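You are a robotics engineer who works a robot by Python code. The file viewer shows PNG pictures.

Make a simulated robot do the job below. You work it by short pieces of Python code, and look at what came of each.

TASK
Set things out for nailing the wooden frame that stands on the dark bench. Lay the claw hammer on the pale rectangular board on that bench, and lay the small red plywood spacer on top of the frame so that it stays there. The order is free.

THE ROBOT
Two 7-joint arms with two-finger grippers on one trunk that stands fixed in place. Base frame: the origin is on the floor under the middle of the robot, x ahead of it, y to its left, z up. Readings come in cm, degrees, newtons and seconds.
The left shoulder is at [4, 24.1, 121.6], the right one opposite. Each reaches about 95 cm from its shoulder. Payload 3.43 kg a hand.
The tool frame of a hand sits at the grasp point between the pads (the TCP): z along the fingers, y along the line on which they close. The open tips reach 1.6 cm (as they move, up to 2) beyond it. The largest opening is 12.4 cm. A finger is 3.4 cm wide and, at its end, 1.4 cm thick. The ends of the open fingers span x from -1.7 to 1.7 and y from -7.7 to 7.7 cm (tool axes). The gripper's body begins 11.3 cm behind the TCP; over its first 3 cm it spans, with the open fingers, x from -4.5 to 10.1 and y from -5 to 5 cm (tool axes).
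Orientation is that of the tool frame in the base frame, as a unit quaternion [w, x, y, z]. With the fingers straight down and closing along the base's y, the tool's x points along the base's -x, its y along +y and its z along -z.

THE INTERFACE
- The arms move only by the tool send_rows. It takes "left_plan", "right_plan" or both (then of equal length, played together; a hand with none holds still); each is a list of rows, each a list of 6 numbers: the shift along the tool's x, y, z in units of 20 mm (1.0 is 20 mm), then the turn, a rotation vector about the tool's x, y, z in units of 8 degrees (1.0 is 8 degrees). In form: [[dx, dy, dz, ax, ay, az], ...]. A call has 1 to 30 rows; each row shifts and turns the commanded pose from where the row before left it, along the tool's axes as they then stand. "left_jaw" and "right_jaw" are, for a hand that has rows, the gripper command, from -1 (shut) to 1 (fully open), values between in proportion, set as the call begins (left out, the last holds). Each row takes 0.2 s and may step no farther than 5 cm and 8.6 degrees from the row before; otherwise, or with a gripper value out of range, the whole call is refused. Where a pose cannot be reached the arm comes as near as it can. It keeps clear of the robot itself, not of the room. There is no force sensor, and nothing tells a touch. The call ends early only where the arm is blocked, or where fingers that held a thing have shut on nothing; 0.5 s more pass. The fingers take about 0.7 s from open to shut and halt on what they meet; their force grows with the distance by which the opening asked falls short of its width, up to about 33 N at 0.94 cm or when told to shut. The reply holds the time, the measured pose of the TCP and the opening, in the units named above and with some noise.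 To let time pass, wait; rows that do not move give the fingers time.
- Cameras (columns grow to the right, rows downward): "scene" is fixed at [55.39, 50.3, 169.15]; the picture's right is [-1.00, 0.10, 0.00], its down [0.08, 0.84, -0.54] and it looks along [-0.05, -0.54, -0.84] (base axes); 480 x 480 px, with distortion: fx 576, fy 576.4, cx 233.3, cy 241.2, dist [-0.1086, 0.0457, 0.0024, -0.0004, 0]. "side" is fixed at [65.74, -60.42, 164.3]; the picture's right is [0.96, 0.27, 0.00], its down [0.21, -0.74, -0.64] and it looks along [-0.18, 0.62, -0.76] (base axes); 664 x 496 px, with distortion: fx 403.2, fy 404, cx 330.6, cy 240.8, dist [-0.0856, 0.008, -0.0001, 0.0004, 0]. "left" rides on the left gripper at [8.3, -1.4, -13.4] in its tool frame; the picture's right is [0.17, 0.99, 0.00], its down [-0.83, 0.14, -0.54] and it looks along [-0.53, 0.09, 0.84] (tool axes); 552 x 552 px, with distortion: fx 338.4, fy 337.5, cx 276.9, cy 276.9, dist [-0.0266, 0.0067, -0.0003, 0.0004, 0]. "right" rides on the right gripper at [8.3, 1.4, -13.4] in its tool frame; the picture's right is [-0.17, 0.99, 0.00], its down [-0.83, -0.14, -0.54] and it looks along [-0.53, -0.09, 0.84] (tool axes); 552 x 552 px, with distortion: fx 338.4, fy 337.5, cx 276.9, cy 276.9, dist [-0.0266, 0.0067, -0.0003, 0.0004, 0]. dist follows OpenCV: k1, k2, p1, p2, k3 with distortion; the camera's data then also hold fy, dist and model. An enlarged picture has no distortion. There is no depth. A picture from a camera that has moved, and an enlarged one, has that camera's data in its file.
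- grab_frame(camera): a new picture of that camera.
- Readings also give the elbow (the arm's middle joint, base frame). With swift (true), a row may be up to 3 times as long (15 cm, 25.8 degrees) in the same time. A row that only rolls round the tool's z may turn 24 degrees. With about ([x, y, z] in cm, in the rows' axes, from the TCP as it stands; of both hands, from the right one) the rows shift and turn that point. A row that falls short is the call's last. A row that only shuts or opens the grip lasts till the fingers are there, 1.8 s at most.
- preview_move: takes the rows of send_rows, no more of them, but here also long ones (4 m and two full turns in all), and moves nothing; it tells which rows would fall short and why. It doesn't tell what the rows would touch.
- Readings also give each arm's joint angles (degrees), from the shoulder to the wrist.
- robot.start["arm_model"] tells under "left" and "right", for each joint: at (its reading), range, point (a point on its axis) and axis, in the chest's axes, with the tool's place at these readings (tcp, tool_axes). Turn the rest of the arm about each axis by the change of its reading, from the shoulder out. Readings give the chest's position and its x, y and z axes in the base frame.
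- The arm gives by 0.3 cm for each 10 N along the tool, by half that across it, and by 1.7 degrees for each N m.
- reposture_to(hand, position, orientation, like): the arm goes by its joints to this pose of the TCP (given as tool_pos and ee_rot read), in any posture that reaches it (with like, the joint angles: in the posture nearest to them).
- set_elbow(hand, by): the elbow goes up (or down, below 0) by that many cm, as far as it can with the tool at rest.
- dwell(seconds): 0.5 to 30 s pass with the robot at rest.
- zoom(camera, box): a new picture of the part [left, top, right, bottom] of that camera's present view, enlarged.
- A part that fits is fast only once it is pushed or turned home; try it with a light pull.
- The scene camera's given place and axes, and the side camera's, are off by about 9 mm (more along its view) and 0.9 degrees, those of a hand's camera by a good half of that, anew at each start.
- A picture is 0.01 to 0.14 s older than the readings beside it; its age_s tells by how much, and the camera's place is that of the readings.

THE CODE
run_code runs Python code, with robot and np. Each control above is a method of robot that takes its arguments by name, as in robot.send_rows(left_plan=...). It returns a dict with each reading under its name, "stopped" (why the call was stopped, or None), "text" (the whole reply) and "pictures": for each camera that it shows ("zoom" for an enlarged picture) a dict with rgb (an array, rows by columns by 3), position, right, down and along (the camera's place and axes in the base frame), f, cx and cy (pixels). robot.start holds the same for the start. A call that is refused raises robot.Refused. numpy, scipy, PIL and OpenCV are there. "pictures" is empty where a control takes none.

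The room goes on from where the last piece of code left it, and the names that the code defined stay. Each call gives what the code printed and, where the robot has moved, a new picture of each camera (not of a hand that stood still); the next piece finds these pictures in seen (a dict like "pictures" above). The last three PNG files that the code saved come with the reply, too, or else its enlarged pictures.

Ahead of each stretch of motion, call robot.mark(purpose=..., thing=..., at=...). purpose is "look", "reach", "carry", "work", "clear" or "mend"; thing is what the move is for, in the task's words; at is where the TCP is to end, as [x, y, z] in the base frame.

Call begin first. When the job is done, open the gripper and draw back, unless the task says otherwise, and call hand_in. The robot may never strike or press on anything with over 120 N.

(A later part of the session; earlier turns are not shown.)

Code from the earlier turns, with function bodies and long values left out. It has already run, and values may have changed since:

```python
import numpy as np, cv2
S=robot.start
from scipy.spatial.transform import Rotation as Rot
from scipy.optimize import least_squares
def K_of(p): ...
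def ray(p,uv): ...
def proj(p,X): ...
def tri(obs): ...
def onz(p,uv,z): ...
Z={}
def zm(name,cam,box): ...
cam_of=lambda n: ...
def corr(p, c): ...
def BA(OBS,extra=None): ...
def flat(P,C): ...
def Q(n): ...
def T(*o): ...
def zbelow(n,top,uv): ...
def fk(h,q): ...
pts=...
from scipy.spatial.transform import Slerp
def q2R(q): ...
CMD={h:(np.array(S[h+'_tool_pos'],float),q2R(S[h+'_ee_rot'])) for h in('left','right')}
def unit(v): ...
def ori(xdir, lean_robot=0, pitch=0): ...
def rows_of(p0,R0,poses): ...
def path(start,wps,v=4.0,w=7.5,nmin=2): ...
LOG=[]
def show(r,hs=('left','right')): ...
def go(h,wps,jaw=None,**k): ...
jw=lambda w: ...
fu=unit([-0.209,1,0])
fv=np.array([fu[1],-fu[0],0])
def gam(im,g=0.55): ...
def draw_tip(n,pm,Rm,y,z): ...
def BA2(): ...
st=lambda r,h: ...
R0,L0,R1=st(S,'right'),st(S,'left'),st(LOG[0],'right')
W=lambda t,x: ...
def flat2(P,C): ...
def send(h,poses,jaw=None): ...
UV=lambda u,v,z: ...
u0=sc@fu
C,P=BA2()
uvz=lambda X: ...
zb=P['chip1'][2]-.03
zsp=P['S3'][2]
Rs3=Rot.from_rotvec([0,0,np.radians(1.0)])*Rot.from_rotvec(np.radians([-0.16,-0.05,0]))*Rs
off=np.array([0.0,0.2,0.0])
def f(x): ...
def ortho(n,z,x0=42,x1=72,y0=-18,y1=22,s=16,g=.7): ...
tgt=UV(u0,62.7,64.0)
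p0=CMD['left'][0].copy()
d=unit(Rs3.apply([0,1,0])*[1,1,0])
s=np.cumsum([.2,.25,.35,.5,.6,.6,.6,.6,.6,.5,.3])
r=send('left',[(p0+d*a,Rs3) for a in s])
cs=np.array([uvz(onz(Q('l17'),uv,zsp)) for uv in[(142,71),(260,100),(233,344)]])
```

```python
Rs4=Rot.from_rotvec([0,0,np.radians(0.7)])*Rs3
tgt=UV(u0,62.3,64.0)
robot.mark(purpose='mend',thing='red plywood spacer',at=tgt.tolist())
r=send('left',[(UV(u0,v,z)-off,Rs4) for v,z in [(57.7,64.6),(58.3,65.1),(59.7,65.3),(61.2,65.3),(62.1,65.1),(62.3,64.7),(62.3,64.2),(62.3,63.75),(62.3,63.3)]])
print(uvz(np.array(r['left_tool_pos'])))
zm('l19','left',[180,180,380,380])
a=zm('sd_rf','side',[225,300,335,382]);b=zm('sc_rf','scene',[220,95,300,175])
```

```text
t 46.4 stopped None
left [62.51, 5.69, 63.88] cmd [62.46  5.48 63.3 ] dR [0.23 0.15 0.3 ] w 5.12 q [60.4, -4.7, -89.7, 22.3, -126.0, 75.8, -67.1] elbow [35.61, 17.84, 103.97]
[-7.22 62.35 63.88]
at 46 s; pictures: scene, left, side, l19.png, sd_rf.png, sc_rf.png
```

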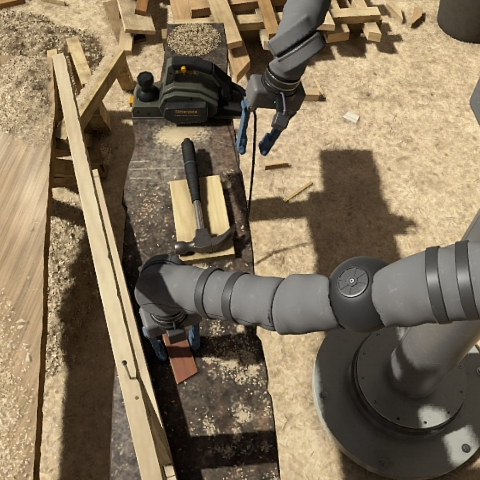

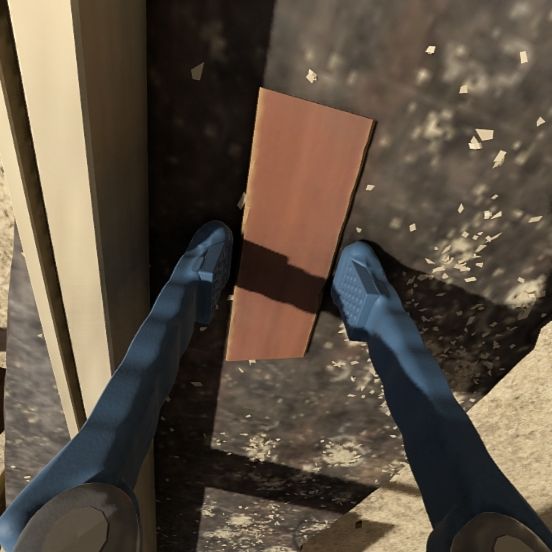

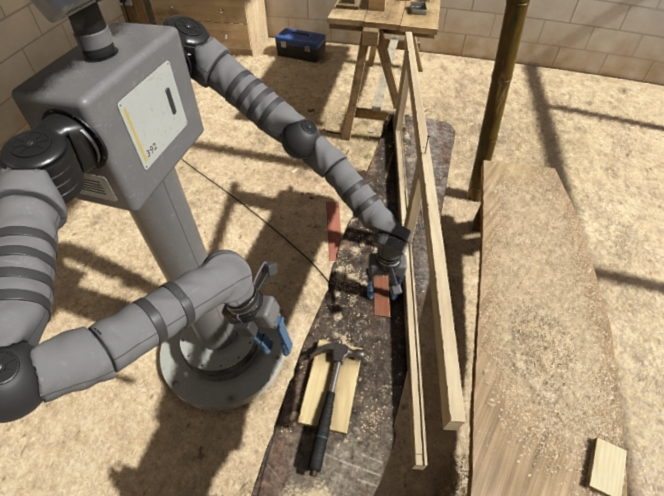

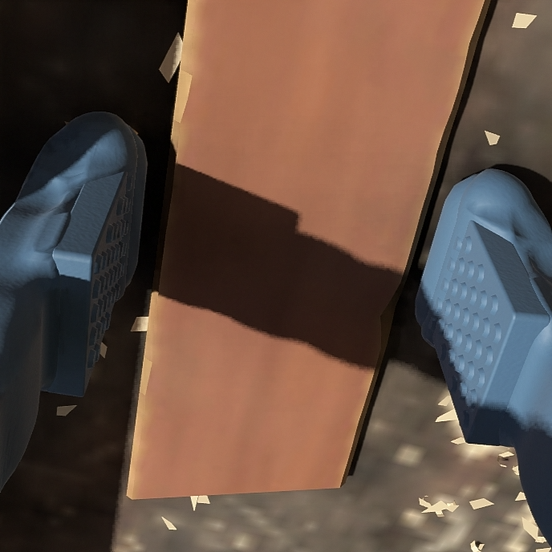

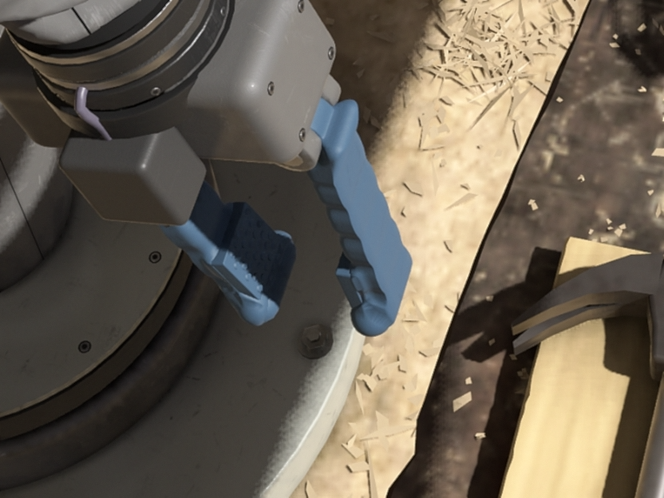

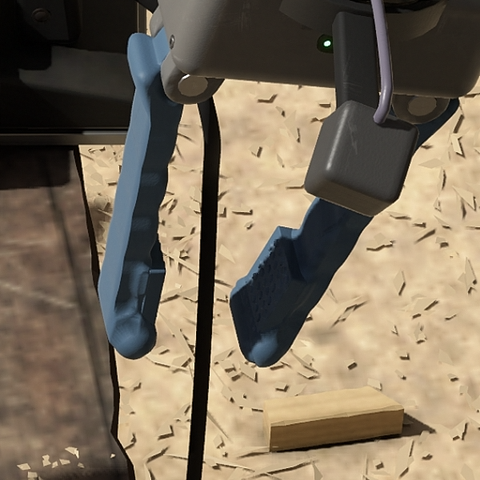

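```python
robot.mark(purpose='reach',thing='red plywood spacer',at=tgt.tolist())
for i,w in enumerate((4.55,4.2,3.88)):
    r=send('left',[CMD['left']],jaw=jw(w))
    print(uvz(np.array(r['left_tool_pos'])))
    zm('l20_%d'%i,'left',[180,180,380,380])
    if r['left_tool_pos'][2]>64.15:break
```

```text
t 46.9 stopped None
left [62.57, 5.71, 64.02] cmd [62.46  5.48 63.3 ] dR [0.32 0.07 0.3 ] w 4.5 q [60.5, -5.8, -89.4, 20.1, -125.7, 75.5, -68.2] elbow [35.47, 17.12, 103.91]
[-7.21 62.41 64.02]
t 47.5 stopped None
left [62.6, 5.66, 64.05] cmd [62.46  5.48 63.3 ] dR [ 0.54 -0.39  0.3 ] w 4.33 q [60.5, -4.8, -89.8, 22.3, -126.3, 75.3, -66.6] elbow [35.68, 18.04, 103.65]
[-7.27 62.43 64.05]
t 48.3 stopped None
left [62.81, 5.62, 64.19] cmd [62.46  5.48 63.3 ] dR [ 0.4  -0.57  0.46] w 4.2 q [60.6, -4.7, -89.8, 22.7, -126.4, 75.1, -66.0] elbow [35.43, 17.92, 103.97]
[-7.35 62.63 64.19]
at 48 s; pictures: scene, left, side, l20_0.png, l20_1.png, l20_2.png
```

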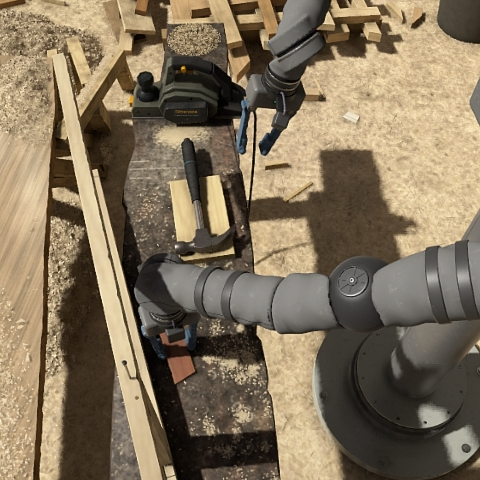

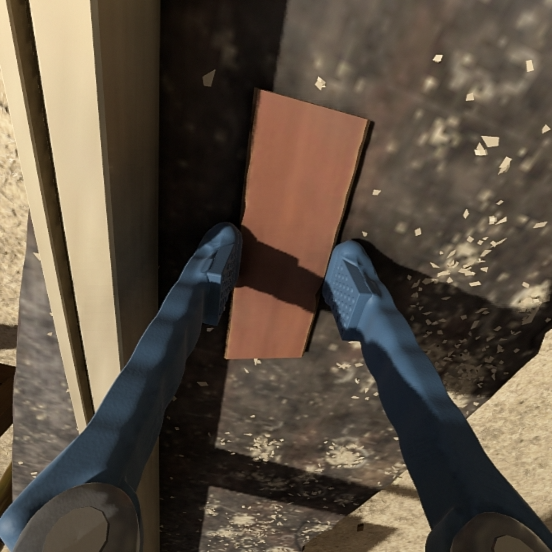

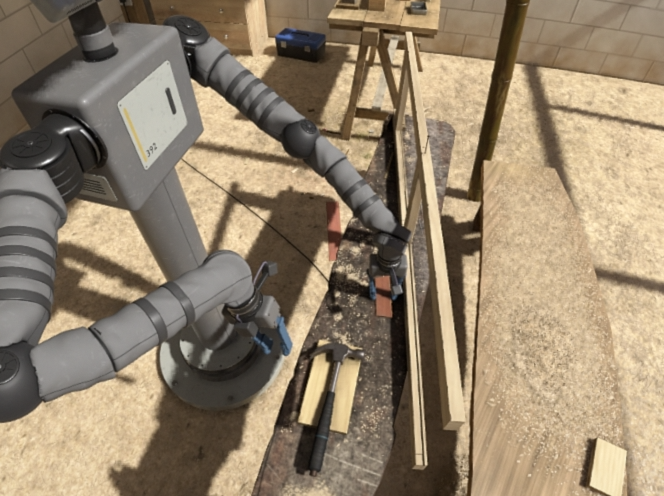

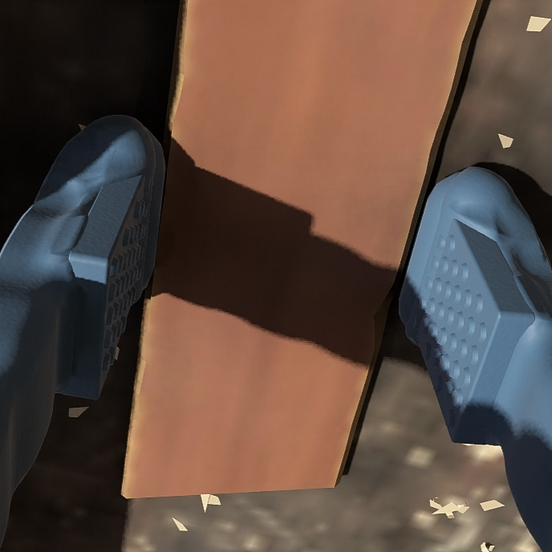

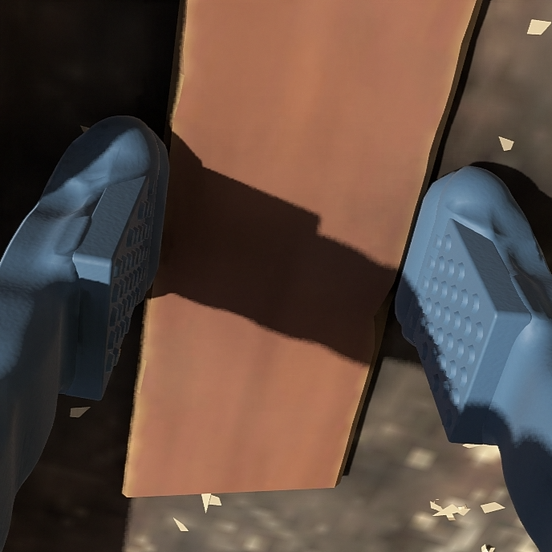

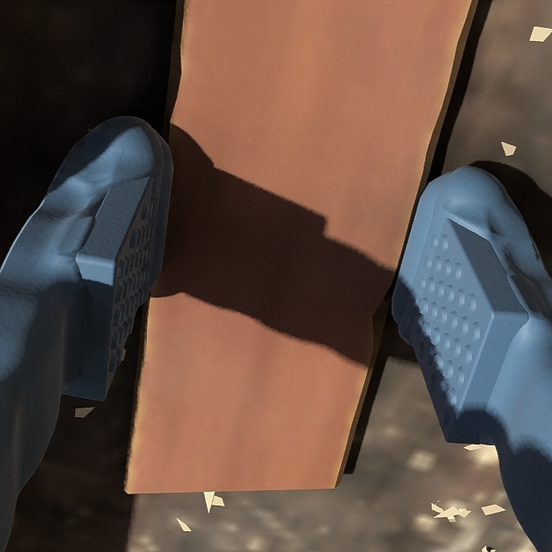

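```python
Rpush=Rot.from_rotvec(np.radians(2.2)*fu)*Rs4
print('far tip dz',Rpush.apply([0,-7,0]).round(2))
tgt=UV(u0,59.3,64.0)
robot.mark(purpose='mend',thing='red plywood spacer',at=tgt.tolist())
r=send('left',[(UV(u0,62.4,64.1)-off,Rs4),(UV(u0,62.3,64.9)-off,Rs4),(UV(u0,61.2,65.3)-off,Rs4),(UV(u0,59.9,65.4)-off,Rpush)])
r=send('left',[(UV(u0,59.3,65.2)-off,Rpush),(UV(u0,59.3,65.0)-off,Rpush),(UV(u0,59.3,64.9)-off,Rpush)],jaw=1)
print(uvz(np.array(r['left_tool_pos'])))
zm('l21','left',[90,60,400,370])
```

```text
far tip dz [ 6.8   1.63 -0.27]
t 49.7 stopped None
left [60.15, 5.16, 65.49] cmd [60.11  4.98 65.4 ] dR [ 0.3  -0.1   0.29] w 3.85 q [61.6, 3.0, -92.0, 40.2, -127.8, 80.1, -58.5] elbow [36.23, 22.76, 104.22]
t 51.2 stopped None
left [59.44, 5.03, 64.88] cmd [59.52  4.86 64.9 ] dR [ 0.2  -0.03 -0.03] w 12.39 q [61.1, 3.7, -92.4, 42.0, -128.1, 79.7, -57.3] elbow [36.12, 23.46, 103.74]
[-7.24 59.21 64.88]
at 51 s; pictures: scene, left, side, l21.png
```

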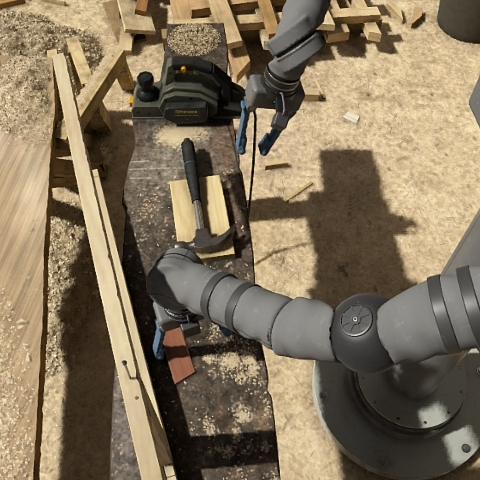

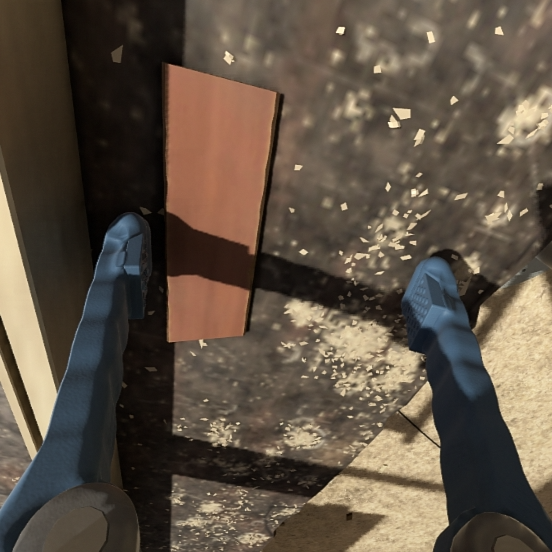

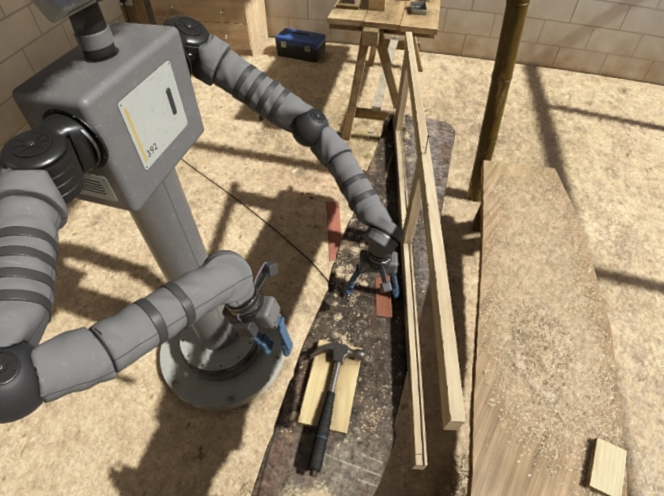

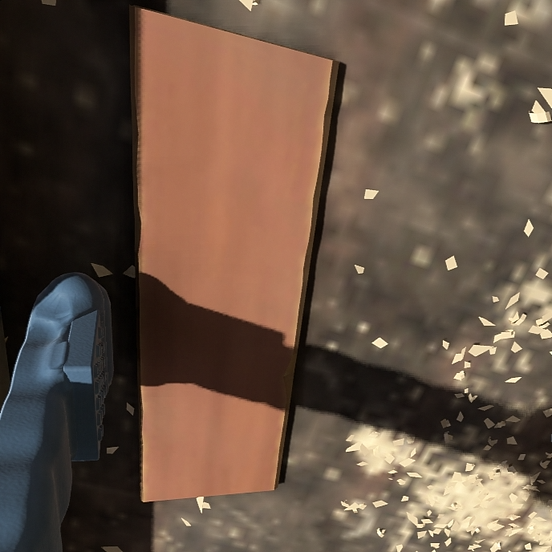

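```python
def spacer(n,uvs,z=None):
    c=np.array([onz(Q(n),uv,zsp if z is None else z) for uv in uvs])  # S1 S2 S3 S4
    A1=abs(np.cross(c[1]-c[0],c[2]-c[0])[2]);A2=abs(np.cross(c[2]-c[0],c[3]-c[0])[2])
    ctr=(A1*c[[0,1,2]].mean(0)+A2*c[[0,2,3]].mean(0))/(A1+A2);ax=unit(c[2]-c[1]+c[3]-c[0])
    print(c.round(2).tolist(),'centre',ctr.round(2),'angle',np.degrees(np.arctan2(ax[1],ax[0])).round(1));return ctr,ax,c
ctr,ax,_=spacer('l21',[(130,6),(335,61),(277,488),(142,502)])
dn=np.array([-ax[1],ax[0],0]);TH=np.degrees(np.arctan2(ax[1],ax[0]))
Rr=(ctr[0]-47.7)/(1-ax[0]);piv=ctr+Rr*ax;print(Rr,piv,TH)
t0=ctr+dn*(6.15-2.3)-0.2*ax;t0[2]=63.62;print(uvz(t0))
def arc(a):
    Rz=Rot.from_rotvec([0,0,-np.radians(a)]);p=piv+Rz.apply(t0-piv);return p-off,Rz*Rpush
print(robot.preview_move(left_plan=rows_of(*CMD['left'],[arc(a) for a in np.linspace(0,TH+5,16)]))['text'])
robot.mark(purpose='work',thing='red plywood spacer',at=(arc(TH)[0]+off).tolist())
p0=CMD['left'][0]
poses=[(np.r_[p0[:2],z],Rpush) for z in (64.35,63.9,63.62)]+[((np.r_[p0[:2],63.62]+arc(0)[0])/2,Rpush)]+[arc(a) for a in (0,1.5,3.5,6,8.5,11,13,14)]
r=send('left',poses)
zm('l22','left',[90,60,400,370])
```

```text
[[66.92, -0.76, 62.66], [62.5, -1.5, 62.66], [59.35, 10.98, 62.66], [63.43, 13.24, 62.66]] centre [63.09  5.51 62.66] angle 104.1
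12.377243902245642 [60.0772439  17.51609086 62.65656017] 104.06965424414916
[-7.86 59.04 63.62]
every row is in reach
t 54.0 stopped None
left [56.47, 4.84, 64.09] cmd [56.24  4.73 63.62] dR [ 0.09 -1.7   0.17] w 12.39 q [60.8, 8.1, -96.2, 53.9, -130.5, 77.8, -60.9] elbow [35.71, 26.26, 103.61]
at 54 s; pictures: scene, left, side, l22.png
```

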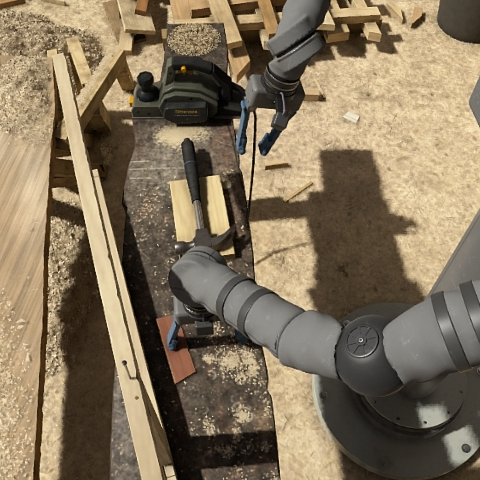

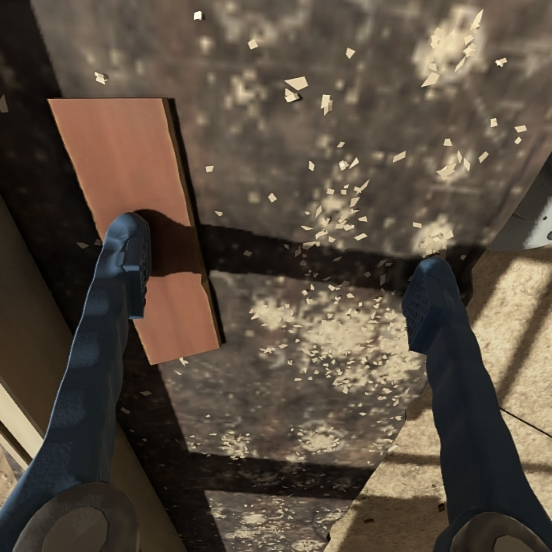

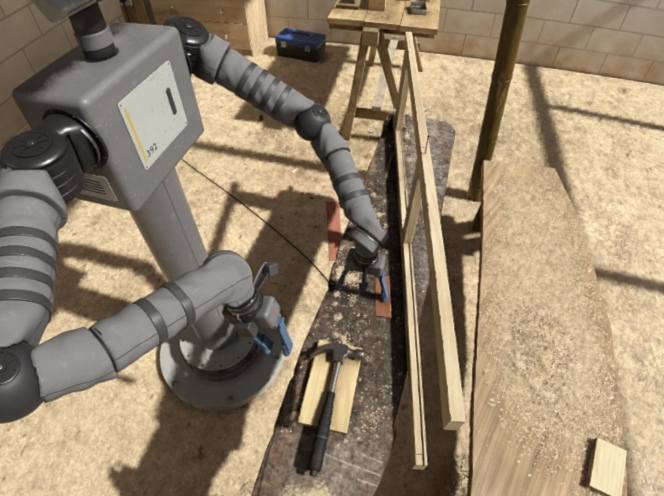

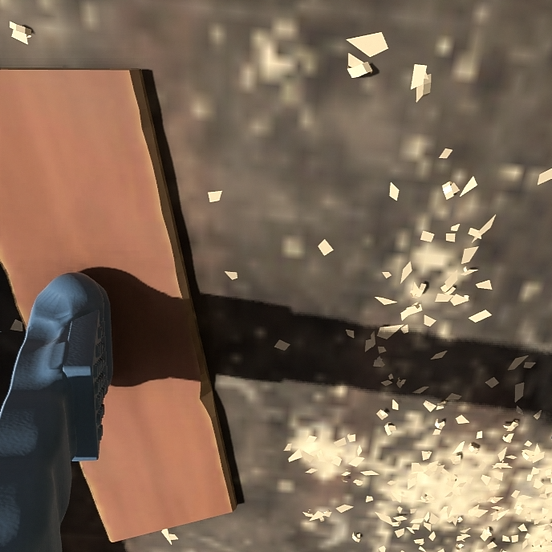

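```python
Z['l23']=seen['left']
ctr,ax,_=spacer('l23',[(47,99),(167,98),(221,347),(150,364.5)])
TH=np.degrees(np.arctan2(ax[1],ax[0]));print(uvz(ctr))
trim=Rot.from_rotvec(np.radians([-0.16,0.03,0]))
Rs5=trim*ori(-ax,0)
tgt=np.r_[ctr[:2],63.95]
robot.mark(purpose='mend',thing='red plywood spacer',at=tgt.tolist())
p0,R0_=CMD['left'];s2=Slerp([0,1],Rot.concatenate([R0_,Rs5]))
r=send('left',[(p0+[0.1,0,1.2],s2(0.05))])
p1=CMD['left'][0];p2=tgt-off
poses=[(np.r_[(p1+(p2-p1)*f)[:2],z],s2(max(f,.1))) for f,z in [(.15,65.3),(.42,65.5),(.72,65.5),(.93,65.3),(1,64.9)]]
print(robot.preview_move(left_plan=rows_of(*CMD['left'],poses+[(p2,Rs5)]))['text'])
r=send('left',poses,jaw=jw(5.15))
zm('l24','left',[190,70,400,380])
```

```text
[[66.42, -0.83, 62.66], [61.93, -1.53, 62.66], [59.02, 11.07, 62.66], [63.17, 13.18, 62.66]] centre [62.68  5.48 62.66] angle 103.0
[-7.46 62.47 62.66]
t 54.8 stopped None
left [56.05, 4.81, 64.86] cmd [56.34  4.73 64.82] dR [ 0.5  -0.05 -0.19] w 12.36 q [61.6, 8.4, -96.3, 54.5, -129.5, 79.7, -61.5] elbow [36.11, 26.37, 103.91]
every row is in reach
t 56.4 stopped None
left [62.69, 5.39, 64.89] cmd [62.68  5.28 64.9 ] dR [ 0.23  0.06 -0.12] w 5.11 q [61.7, -2.6, -91.9, 27.4, -125.1, 76.7, -65.2] elbow [36.09, 19.33, 104.21]
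at 56 s; pictures: scene, left, side, l24.png
```

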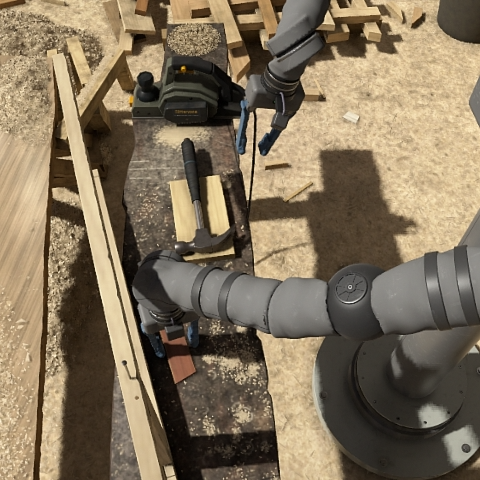

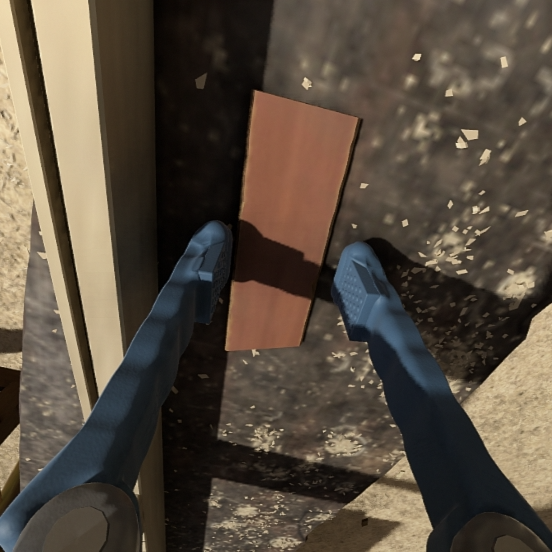

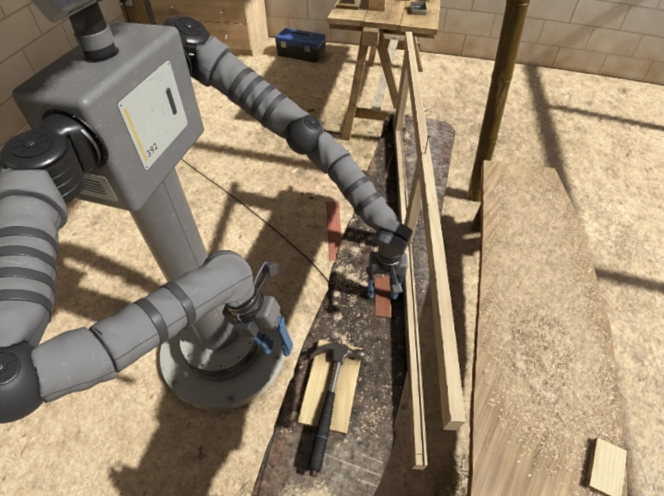

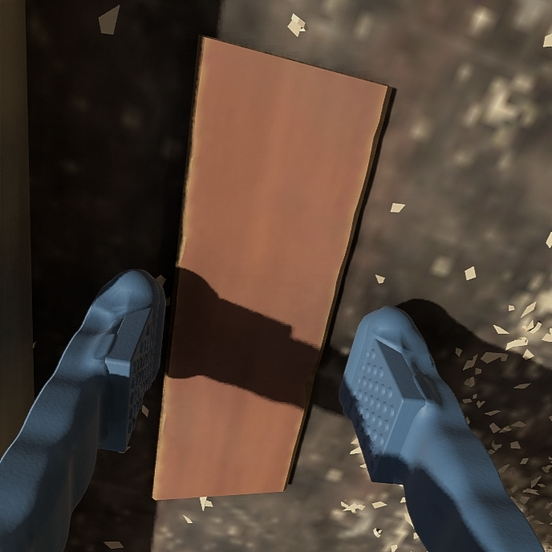

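```python
idx=[i for i,a in enumerate(LOG) if 'left' in a['pictures'] and a['left_tool_pos'][2]<70]
def blobs(p):
    g=cv2.cvtColor(p['rgb'],cv2.COLOR_RGB2GRAY);return g
ref=[i for i in idx if abs(LOG[i]['clock']-46.4)<.05][0]
pr=corr(LOG[ref]['pictures']['left'],C['left']);gr=blobs(pr)
mask=np.zeros_like(gr);cv2.fillPoly(mask,[np.array([(275,0),(551,0),(551,300),(440,340),(390,230),(360,225),(390,100),(280,80)]),np.array([(225,375),(340,375),(370,430),(290,551),(210,551)])],255)
pts=cv2.goodFeaturesToTrack(gr,150,0.03,7,mask=mask)[:,0]
XW=np.array([onz(pr,uv,zb) for uv in pts])
def true_pose(rep,XW=XW):
    p=corr(rep['pictures']['left'],C['left']);g=blobs(p)
    uv0=proj(p,XW);H,_=cv2.findHomography(pts,uv0);w=cv2.warpPerspective(gr,H,g.shape[::-1])
    a=cv2.perspectiveTransform(pts[None],H)[0].astype(np.float32)
    nrm=lambda im:np.clip(128+(im.astype(np.float32)-cv2.GaussianBlur(im.astype(np.float32),(0,0),4)),0,255).astype(np.uint8)
    b,s_,e=cv2.calcOpticalFlowPyrLK(nrm(w),nrm(g),a,None,winSize=(17,17),maxLevel=2)
    ok=(s_[:,0]==1)&(e[:,0]<8)&(b>8).all(1)&(b<544).all(1)
    s=least_squares(lambda c:(proj(corr(p,c),XW[ok])-b[ok]).ravel(),np.zeros(6),loss='cauchy',f_scale=.4)
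    q=corr(p,s.x);M=lambda p:np.stack([p['right'],p['down'],p['along']],1)
    D=M(q)@np.linalg.inv(M(p));t,R=st(rep,'left')
    return q['position']+D@(t-p['position']),Rot.from_matrix(D)*R,ok.sum(),np.median(abs(s.fun))
for i in idx:
    try:
        t,R,n,e=true_pose(LOG[i]);w=LOG[i]['left_gripper_width']
        print(LOG[i]['clock'],'w',w,'read',uvz(np.array(LOG[i]['left_tool_pos'])),'true',uvz(t),'far/near z %.2f %.2f'%((t+R.apply([0,-w/2-.8,0]))[2],(t+R.apply([0,w/2+.8,0]))[2]),n,round(e,2))
    except Exception as ex: print(i,ex)
```

```text
Traceback (most recent call last):
  File "code51", line 5, in <module>
    ref=[i for i in idx if abs(LOG[i]['clock']-46.4)<.05][0]
        ~~~~~~~~~~~~~~~~~~~~~~~~~~~~~~~~~~~~~~~~~~~~~~~~~^^^
IndexError: list index out of range
at 56 s; pictures: none, as the robot has not moved
```

```python
print([list(a['pictures']) for a in LOG[-2:]])
M=lambda p:np.stack([p['right'],p['down'],p['along']],1)
pL=S['pictures']['left'];tcp_c=np.linalg.solve(M(pL),L0[0]-pL['position']);Rc=np.linalg.solve(M(pL),L0[1].as_matrix())
def tool_of(p): return p['position']+M(p)@tcp_c,Rot.from_matrix(M(p)@Rc)
Z['l25']=seen['left']
pr=Q('l25');gr=blobs(pr)
mask=np.zeros_like(gr);cv2.fillPoly(mask,[np.array([(285,0),(551,0),(551,280),(440,260),(390,225),(350,215),(375,100),(280,85)]),np.array([(225,365),(340,365),(370,430),(290,540),(220,540)])],255)
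pts=cv2.goodFeaturesToTrack(gr,200,0.02,6,mask=mask)[:,0]
XW=np.array([onz(pr,uv,zb) for uv in pts])
def true_pose(n):
    p=Q(n);g=blobs(p);sc_=p['f']/338.4
    if sc_>1.2:g=cv2.GaussianBlur(g,(0,0),0.45*sc_)
    uv0=proj(p,XW);ins=(uv0>8).all(1)&(uv0<544).all(1);H,_=cv2.findHomography(pts[ins],uv0[ins]);w=cv2.warpPerspective(gr,H,g.shape[::-1])
    a=cv2.perspectiveTransform(pts[None],H)[0].astype(np.float32)
    nrm=lambda im:np.clip(128+(im.astype(np.float32)-cv2.GaussianBlur(im.astype(np.float32),(0,0),4*sc_)),0,255).astype(np.uint8)
    ws=int(15*sc_)|1
    b,s_,e=cv2.calcOpticalFlowPyrLK(nrm(w),nrm(g),a,None,winSize=(ws,ws),maxLevel=2)
    ok=(s_[:,0]==1)&(e[:,0]<8)&ins
    s=least_squares(lambda c:np.r_[(proj(corr(p,c),XW[ok])-b[ok]).ravel()/sc_,c*.5],np.zeros(6),loss='cauchy',f_scale=.4)
    q=corr(p,s.x);D=M(q)@np.linalg.inv(M(p));t,R=tool_of(Z[n])
    return q['position']+D@(t-p['position']),Rot.from_matrix(D)*R,ok.sum(),np.median(abs(s.fun))
for n in ['l3','l5','l7','l8a','l9a','l9b','l11a','l14','l15','l17','l19','l20_0','l20_1','l20_2','l21','l23','l24']:
    try:
        t,R,k,e=true_pose(n)
        print(n,'read',uvz(tool_of(Z[n])[0]),'true',uvz(t),'roll %.2f'%np.degrees(R.apply([0,-1,0])[2]),k,round(e,2))
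    except Exception as ex: print(n,str(ex)[:50])
```

```text
[[], []]
l3 read [-6.99 59.31 67.85] true [-6.97 59.38 67.8 ] roll -0.27 182 0.09
l5 read [-7.07 60.78 64.28] true [-7.19 60.82 64.26] roll 0.70 194 0.06
l7 read [-7.33 60.88 64.33] true [-7.24 61.06 64.17] roll 1.25 185 0.06
l8a read [-7.19 62.09 64.01] true [-7.16 62.19 63.83] roll 0.00 16 0.03
l9a read [-7.16 62.59 63.94] true [-7.2  62.67 63.84] roll 0.04 4 0.03
l9b read [-7.36 62.68 64.36] true [-7.38 62.89 64.22] roll 0.61 3 0.04
l11a read [-7.13 62.62 63.98] true [-7.19 62.7  63.84] roll 0.05 5 0.04
l14 read [-7.07 60.24 65.16] true [-7.15 60.33 65.05] roll 0.24 194 0.07
l15 OpenCV(4.12.0) /io/opencv/modules/calib3d/src/fund
l17 read [-7.38 57.99 64.33] true [-7.37 58.01 64.23] roll 1.30 169 0.07
l19 read [-7.09 62.37 63.92] true [-7.15 62.38 63.84] roll -0.14 4 0.04
l20_0 read [-7.17 62.43 63.92] true [-7.16 62.63 63.82] roll -0.24 3 0.11
l20_1 read [-7.14 62.45 63.95] true [-7.2  62.62 63.85] roll 0.53 3 0.03
l20_2 read [-7.18 62.56 64.12] true [-7.33 62.75 63.82] roll 0.43 3 0.08
l21 read [-7.17 59.28 64.97] true [-7.15 59.32 64.77] roll -1.98 28 0.1
l23 read [-6.81 56.21 64.16] true [-6.86 56.46 63.96] roll -0.30 172 0.11
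l24 read [-7.42 62.44 64.79] true [-7.42 62.45 64.78] roll -0.02 22 0.01
at 56 s; pictures: none, as the robot has not moved
```

```python
ctr,ax,cn=spacer('l24',[(200,36),(391,86),(287,491),(153,499)])
tl,Rl_=tool_of(Z['l24']);dv=float((ctr-tl)@fv);print('dv',dv,Rl_.inv().apply(cn-tl).round(2))
robot.mark(purpose='reach',thing='red plywood spacer',at=tgt.tolist())
p0=CMD['left'][0]+fv*dv
r=send('left',[(np.r_[p0[:2],z],Rs5) for z in (64.5,64.15,64.0,63.95)])
zm('l26_0','left',[180,180,380,380])
for i,w in enumerate((4.6,4.05)):
    r=send('left',[CMD['left']],jaw=jw(w))
    zm('l26_%d'%(i+1),'left',[180,180,380,380])
    Z['l27']=robot.grab_frame(camera='left')['pictures']['left'];t,R,k,e=true_pose('l27');print(uvz(t),'roll %.2f'%np.degrees(R.apply([0,-1,0])[2]),k,e)
```

```text
[[66.6, -0.85, 62.66], [62.21, -1.55, 62.66], [59.21, 10.89, 62.66], [63.35, 12.97, 62.66]] centre [62.87  5.4  62.66] angle 103.4
dv 0.2094796325893854 [[ 7.08 -2.46  2.13]
 [ 6.8   1.97  2.13]
 [-5.99  2.16  2.13]
 [-7.11 -2.35  2.13]]
t 57.4 stopped None
left [62.63, 5.43, 63.99] cmd [62.88  5.32 63.95] dR [ 0.25 -0.1  -0.28] w 5.11 q [60.8, -6.0, -91.1, 20.1, -123.9, 75.1, -68.8] elbow [35.5, 17.03, 103.77]
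t 58.0 stopped None
left [62.75, 5.52, 64.04] cmd [62.88  5.32 63.95] dR [ 0.32 -0.01  0.36] w 4.64 q [60.8, -6.8, -90.8, 18.2, -123.6, 74.9, -69.4] elbow [35.39, 16.75, 103.86]
[-7.43 62.67 63.83] roll 0.05 190 0.045836396572553895
t 58.6 stopped None
left [62.98, 5.3, 64.39] cmd [62.88  5.32 63.95] dR [ 0.18 -0.19 -0.05] w 4.1 q [61.1, -6.5, -91.0, 19.2, -123.8, 75.1, -69.1] elbow [35.79, 16.83, 104.18]
[-7.55 62.77 64.14] roll 0.26 186 0.04702585816076521
at 59 s; pictures: scene, left, side, l26_0.png, l26_1.png, l26_2.png
```

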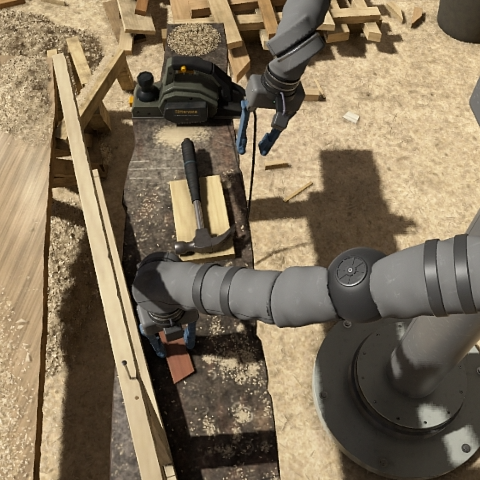

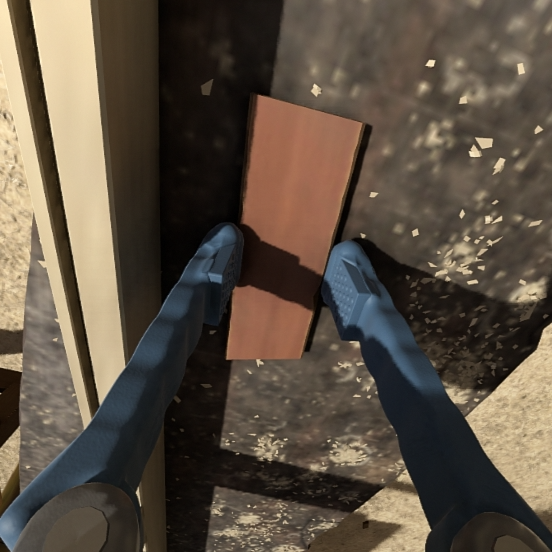

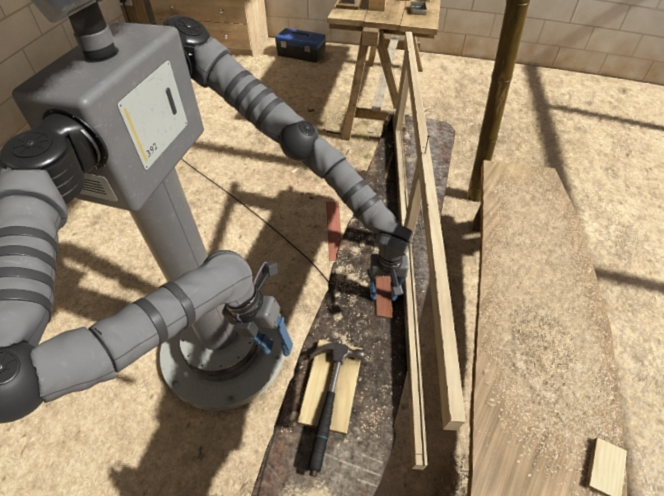

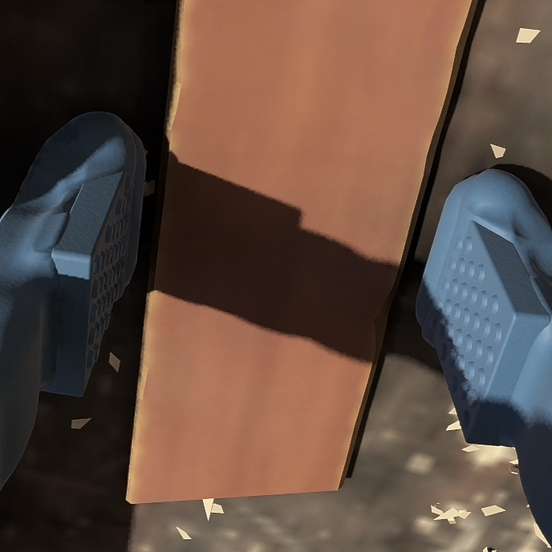

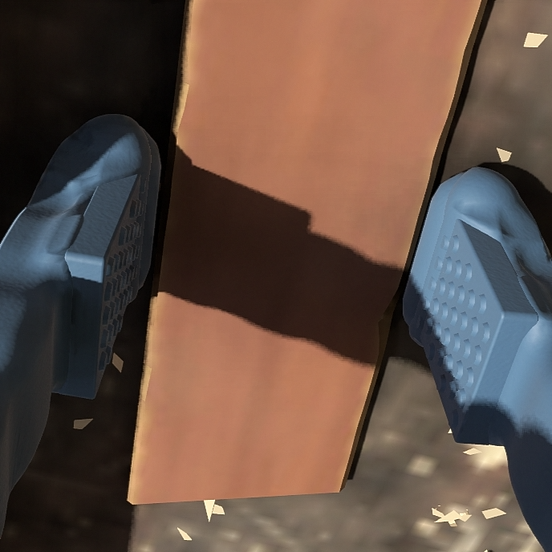

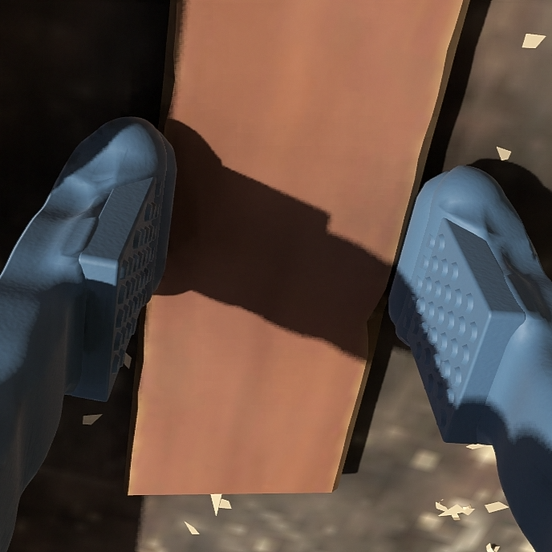

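```python
ctr0=ctr+fv*0.35
Rf=trim*ori(-ax,3)
pf=np.r_[(ctr0+4.5*ax+fv*0.55)[:2],65.2]
robot.mark(purpose='mend',thing='red plywood spacer',at=pf.tolist())
p0=CMD['left'][0];s2=Slerp([0,1],Rot.concatenate([Rs5,Rf]))
poses=[(p0+[0,0,.6],Rs5),(p0+[0,0,1.2],Rs5)]+[(np.r_[(p0+(pf-off-p0)*f)[:2],z],s2(f)) for f,z in[(.2,65.45),(.55,65.5),(.87,65.35),(1,65.2)]]
t=robot.preview_move(left_plan=rows_of(*CMD['left'],poses+[(pf-off-[0,0,1.5],Rf)]))['text'];print(t)
if 'every' in t:
    r=send('left',poses[:2]);r=send('left',poses[2:],jaw=jw(4.55))
    zm('l28','left',[180,0,420,330]);zm('l28b','left',[180,150,380,350]);zm('sd_g22','side',[335,255,418,317])
```

```text
every row is in reach
t 59.4 stopped None
left [62.72, 5.55, 65.1] cmd [62.88  5.32 65.15] dR [ 0.25 -0.1  -0.12] w 4.04 q [62.0, -3.0, -92.0, 26.5, -124.7, 76.7, -65.7] elbow [35.79, 18.95, 104.58]
t 60.7 stopped None
left [62.56, 10.01, 65.3] cmd [62.71  9.76 65.2 ] dR [ 0.11  0.19 -0.22] w 4.53 q [61.3, 8.3, -90.7, 43.6, -130.9, 76.3, -58.2] elbow [36.35, 26.35, 104.16]
at 61 s; pictures: scene, left, side, l28.png, l28b.png, sd_g22.png
```

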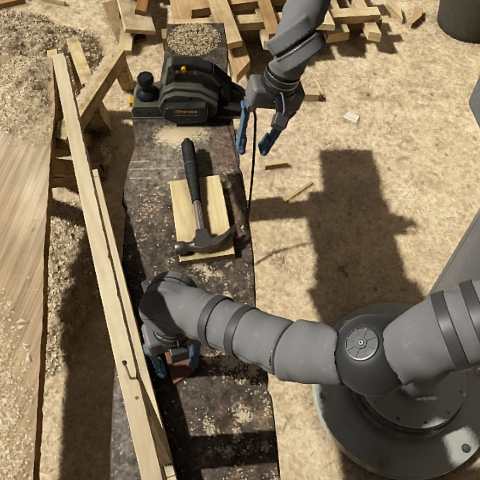

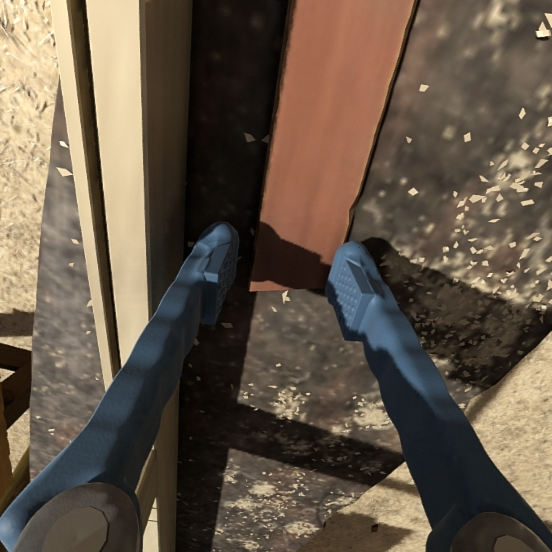

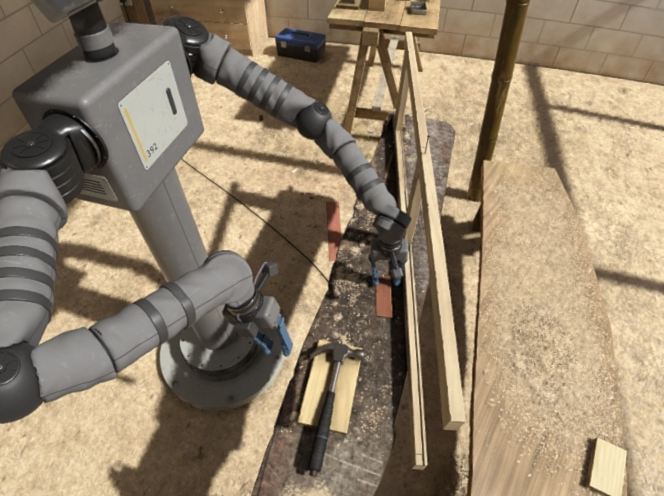

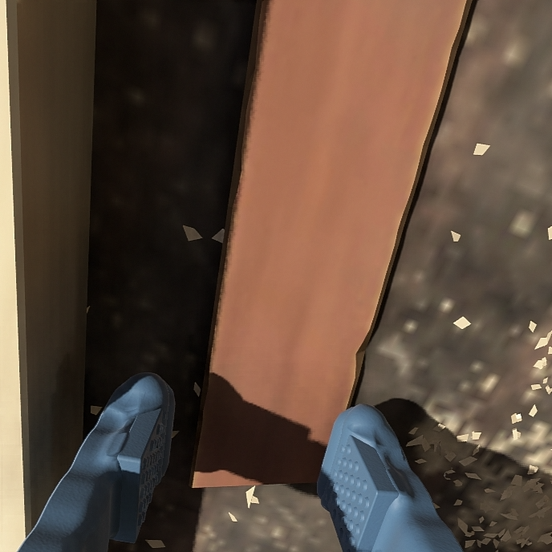

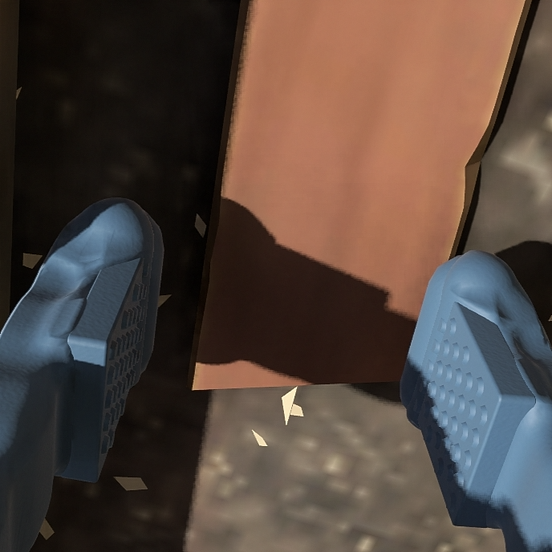

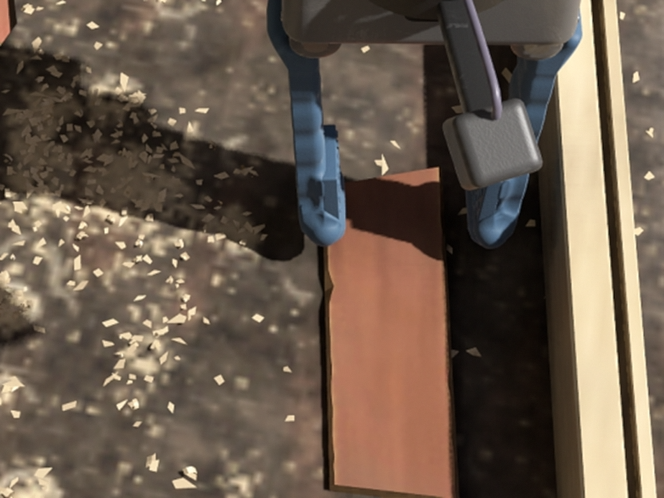

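```python
tl,Rl_=tool_of(Z['l28b'])
for nm,uvs in (('near top',[(525,0),(490,120),(455,245)]),('near bot',[(533,0),(497,120)]),('far',[(243,0),(213,220),(192,390)]),('end',[(400,382)])):
    print(nm,[uvz(onz(Q('l28b'),uv,zsp if nm!='near bot' else zb)) for uv in uvs])
w=r['left_gripper_width']
print('tcp',uvz(tl),'near tip',uvz(tl+Rl_.apply([0,w/2+.72,1.15])),'far tip',uvz(tl+Rl_.apply([0,-w/2-.72,1.15])))
# same measure in the picture where the tips just touched both sides
t2,R2=tool_of(Z['l26_1'])
print([R2.inv().apply(onz(Q('l26_1'),uv,zsp)-t2).round(2) for uv in[(482,0),(445,120),(398,280),(165,240),(190,0)]])
Z['l29']=seen['left'];t,R,k,e=true_pose('l29');print(uvz(t),'roll %.2f'%np.degrees(R.apply([0,-1,0])[2]),k,e,uvz(CMD['left'][0]+off))
```

```text
near top [array([-8.66, 60.7 , 62.66]), array([-6.7 , 60.64, 62.66]), array([-4.35, 60.55, 62.66])]
near bot [array([-8.61, 60.46, 62.19]), array([-6.6 , 60.41, 62.19])]
far [array([-7.8 , 65.06, 62.66]), array([-3.94, 64.95, 62.66]), array([-0.14, 64.8 , 62.66])]
end [array([-1.24, 60.75, 62.66])]
tcp [-2.99 63.32 65.2 ] near tip [-3.06 60.39 63.9 ] far tip [-2.93 66.35 64.2 ]
[array([4.5 , 2.26, 1.3 ]), array([2.49, 2.22, 1.31]), array([-0.7 ,  2.21,  1.31]), array([-0.54, -2.08,  1.31]), array([ 3.78, -2.15,  1.31])]
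[-3.1  63.44 65.16] roll 2.90 127 0.08859925521082346 [-3.08 63.42 65.2 ]
at 61 s; pictures: none, as the robot has not moved
```

```python
dn=np.array([-ax[1],ax[0],0]);p0=CMD['left'][0].copy()
robot.mark(purpose='work',thing='red plywood spacer',at=np.r_[(p0+off+dn*2.8)[:2],64.0].tolist())
s2=Slerp([0,1],Rot.concatenate([Rf,Rs5]))
poses=[(np.r_[(p0+dn*d)[:2],z],s2(f)) for d,z,f in[(0,64.8,0),(0,64.45,0),(0.03,64.2,0),(0.45,64.0,0),(1.35,63.9,0),(2.3,63.95,.5),(2.8,64.05,1)]]
r=send('left',poses)
zm('l30','left',[180,150,400,370]);zm('sd_g23','side',[335,255,418,317])
```

```text
t 62.6 stopped None
left [60.19, 9.3, 64.36] cmd [59.99  9.11 64.05] dR [ 0.07 -0.69  0.2 ] w 4.52 q [60.3, 10.1, -91.6, 48.3, -130.9, 77.3, -55.7] elbow [35.54, 27.71, 103.21]
at 63 s; pictures: scene, left, side, l30.png, sd_g23.png
```

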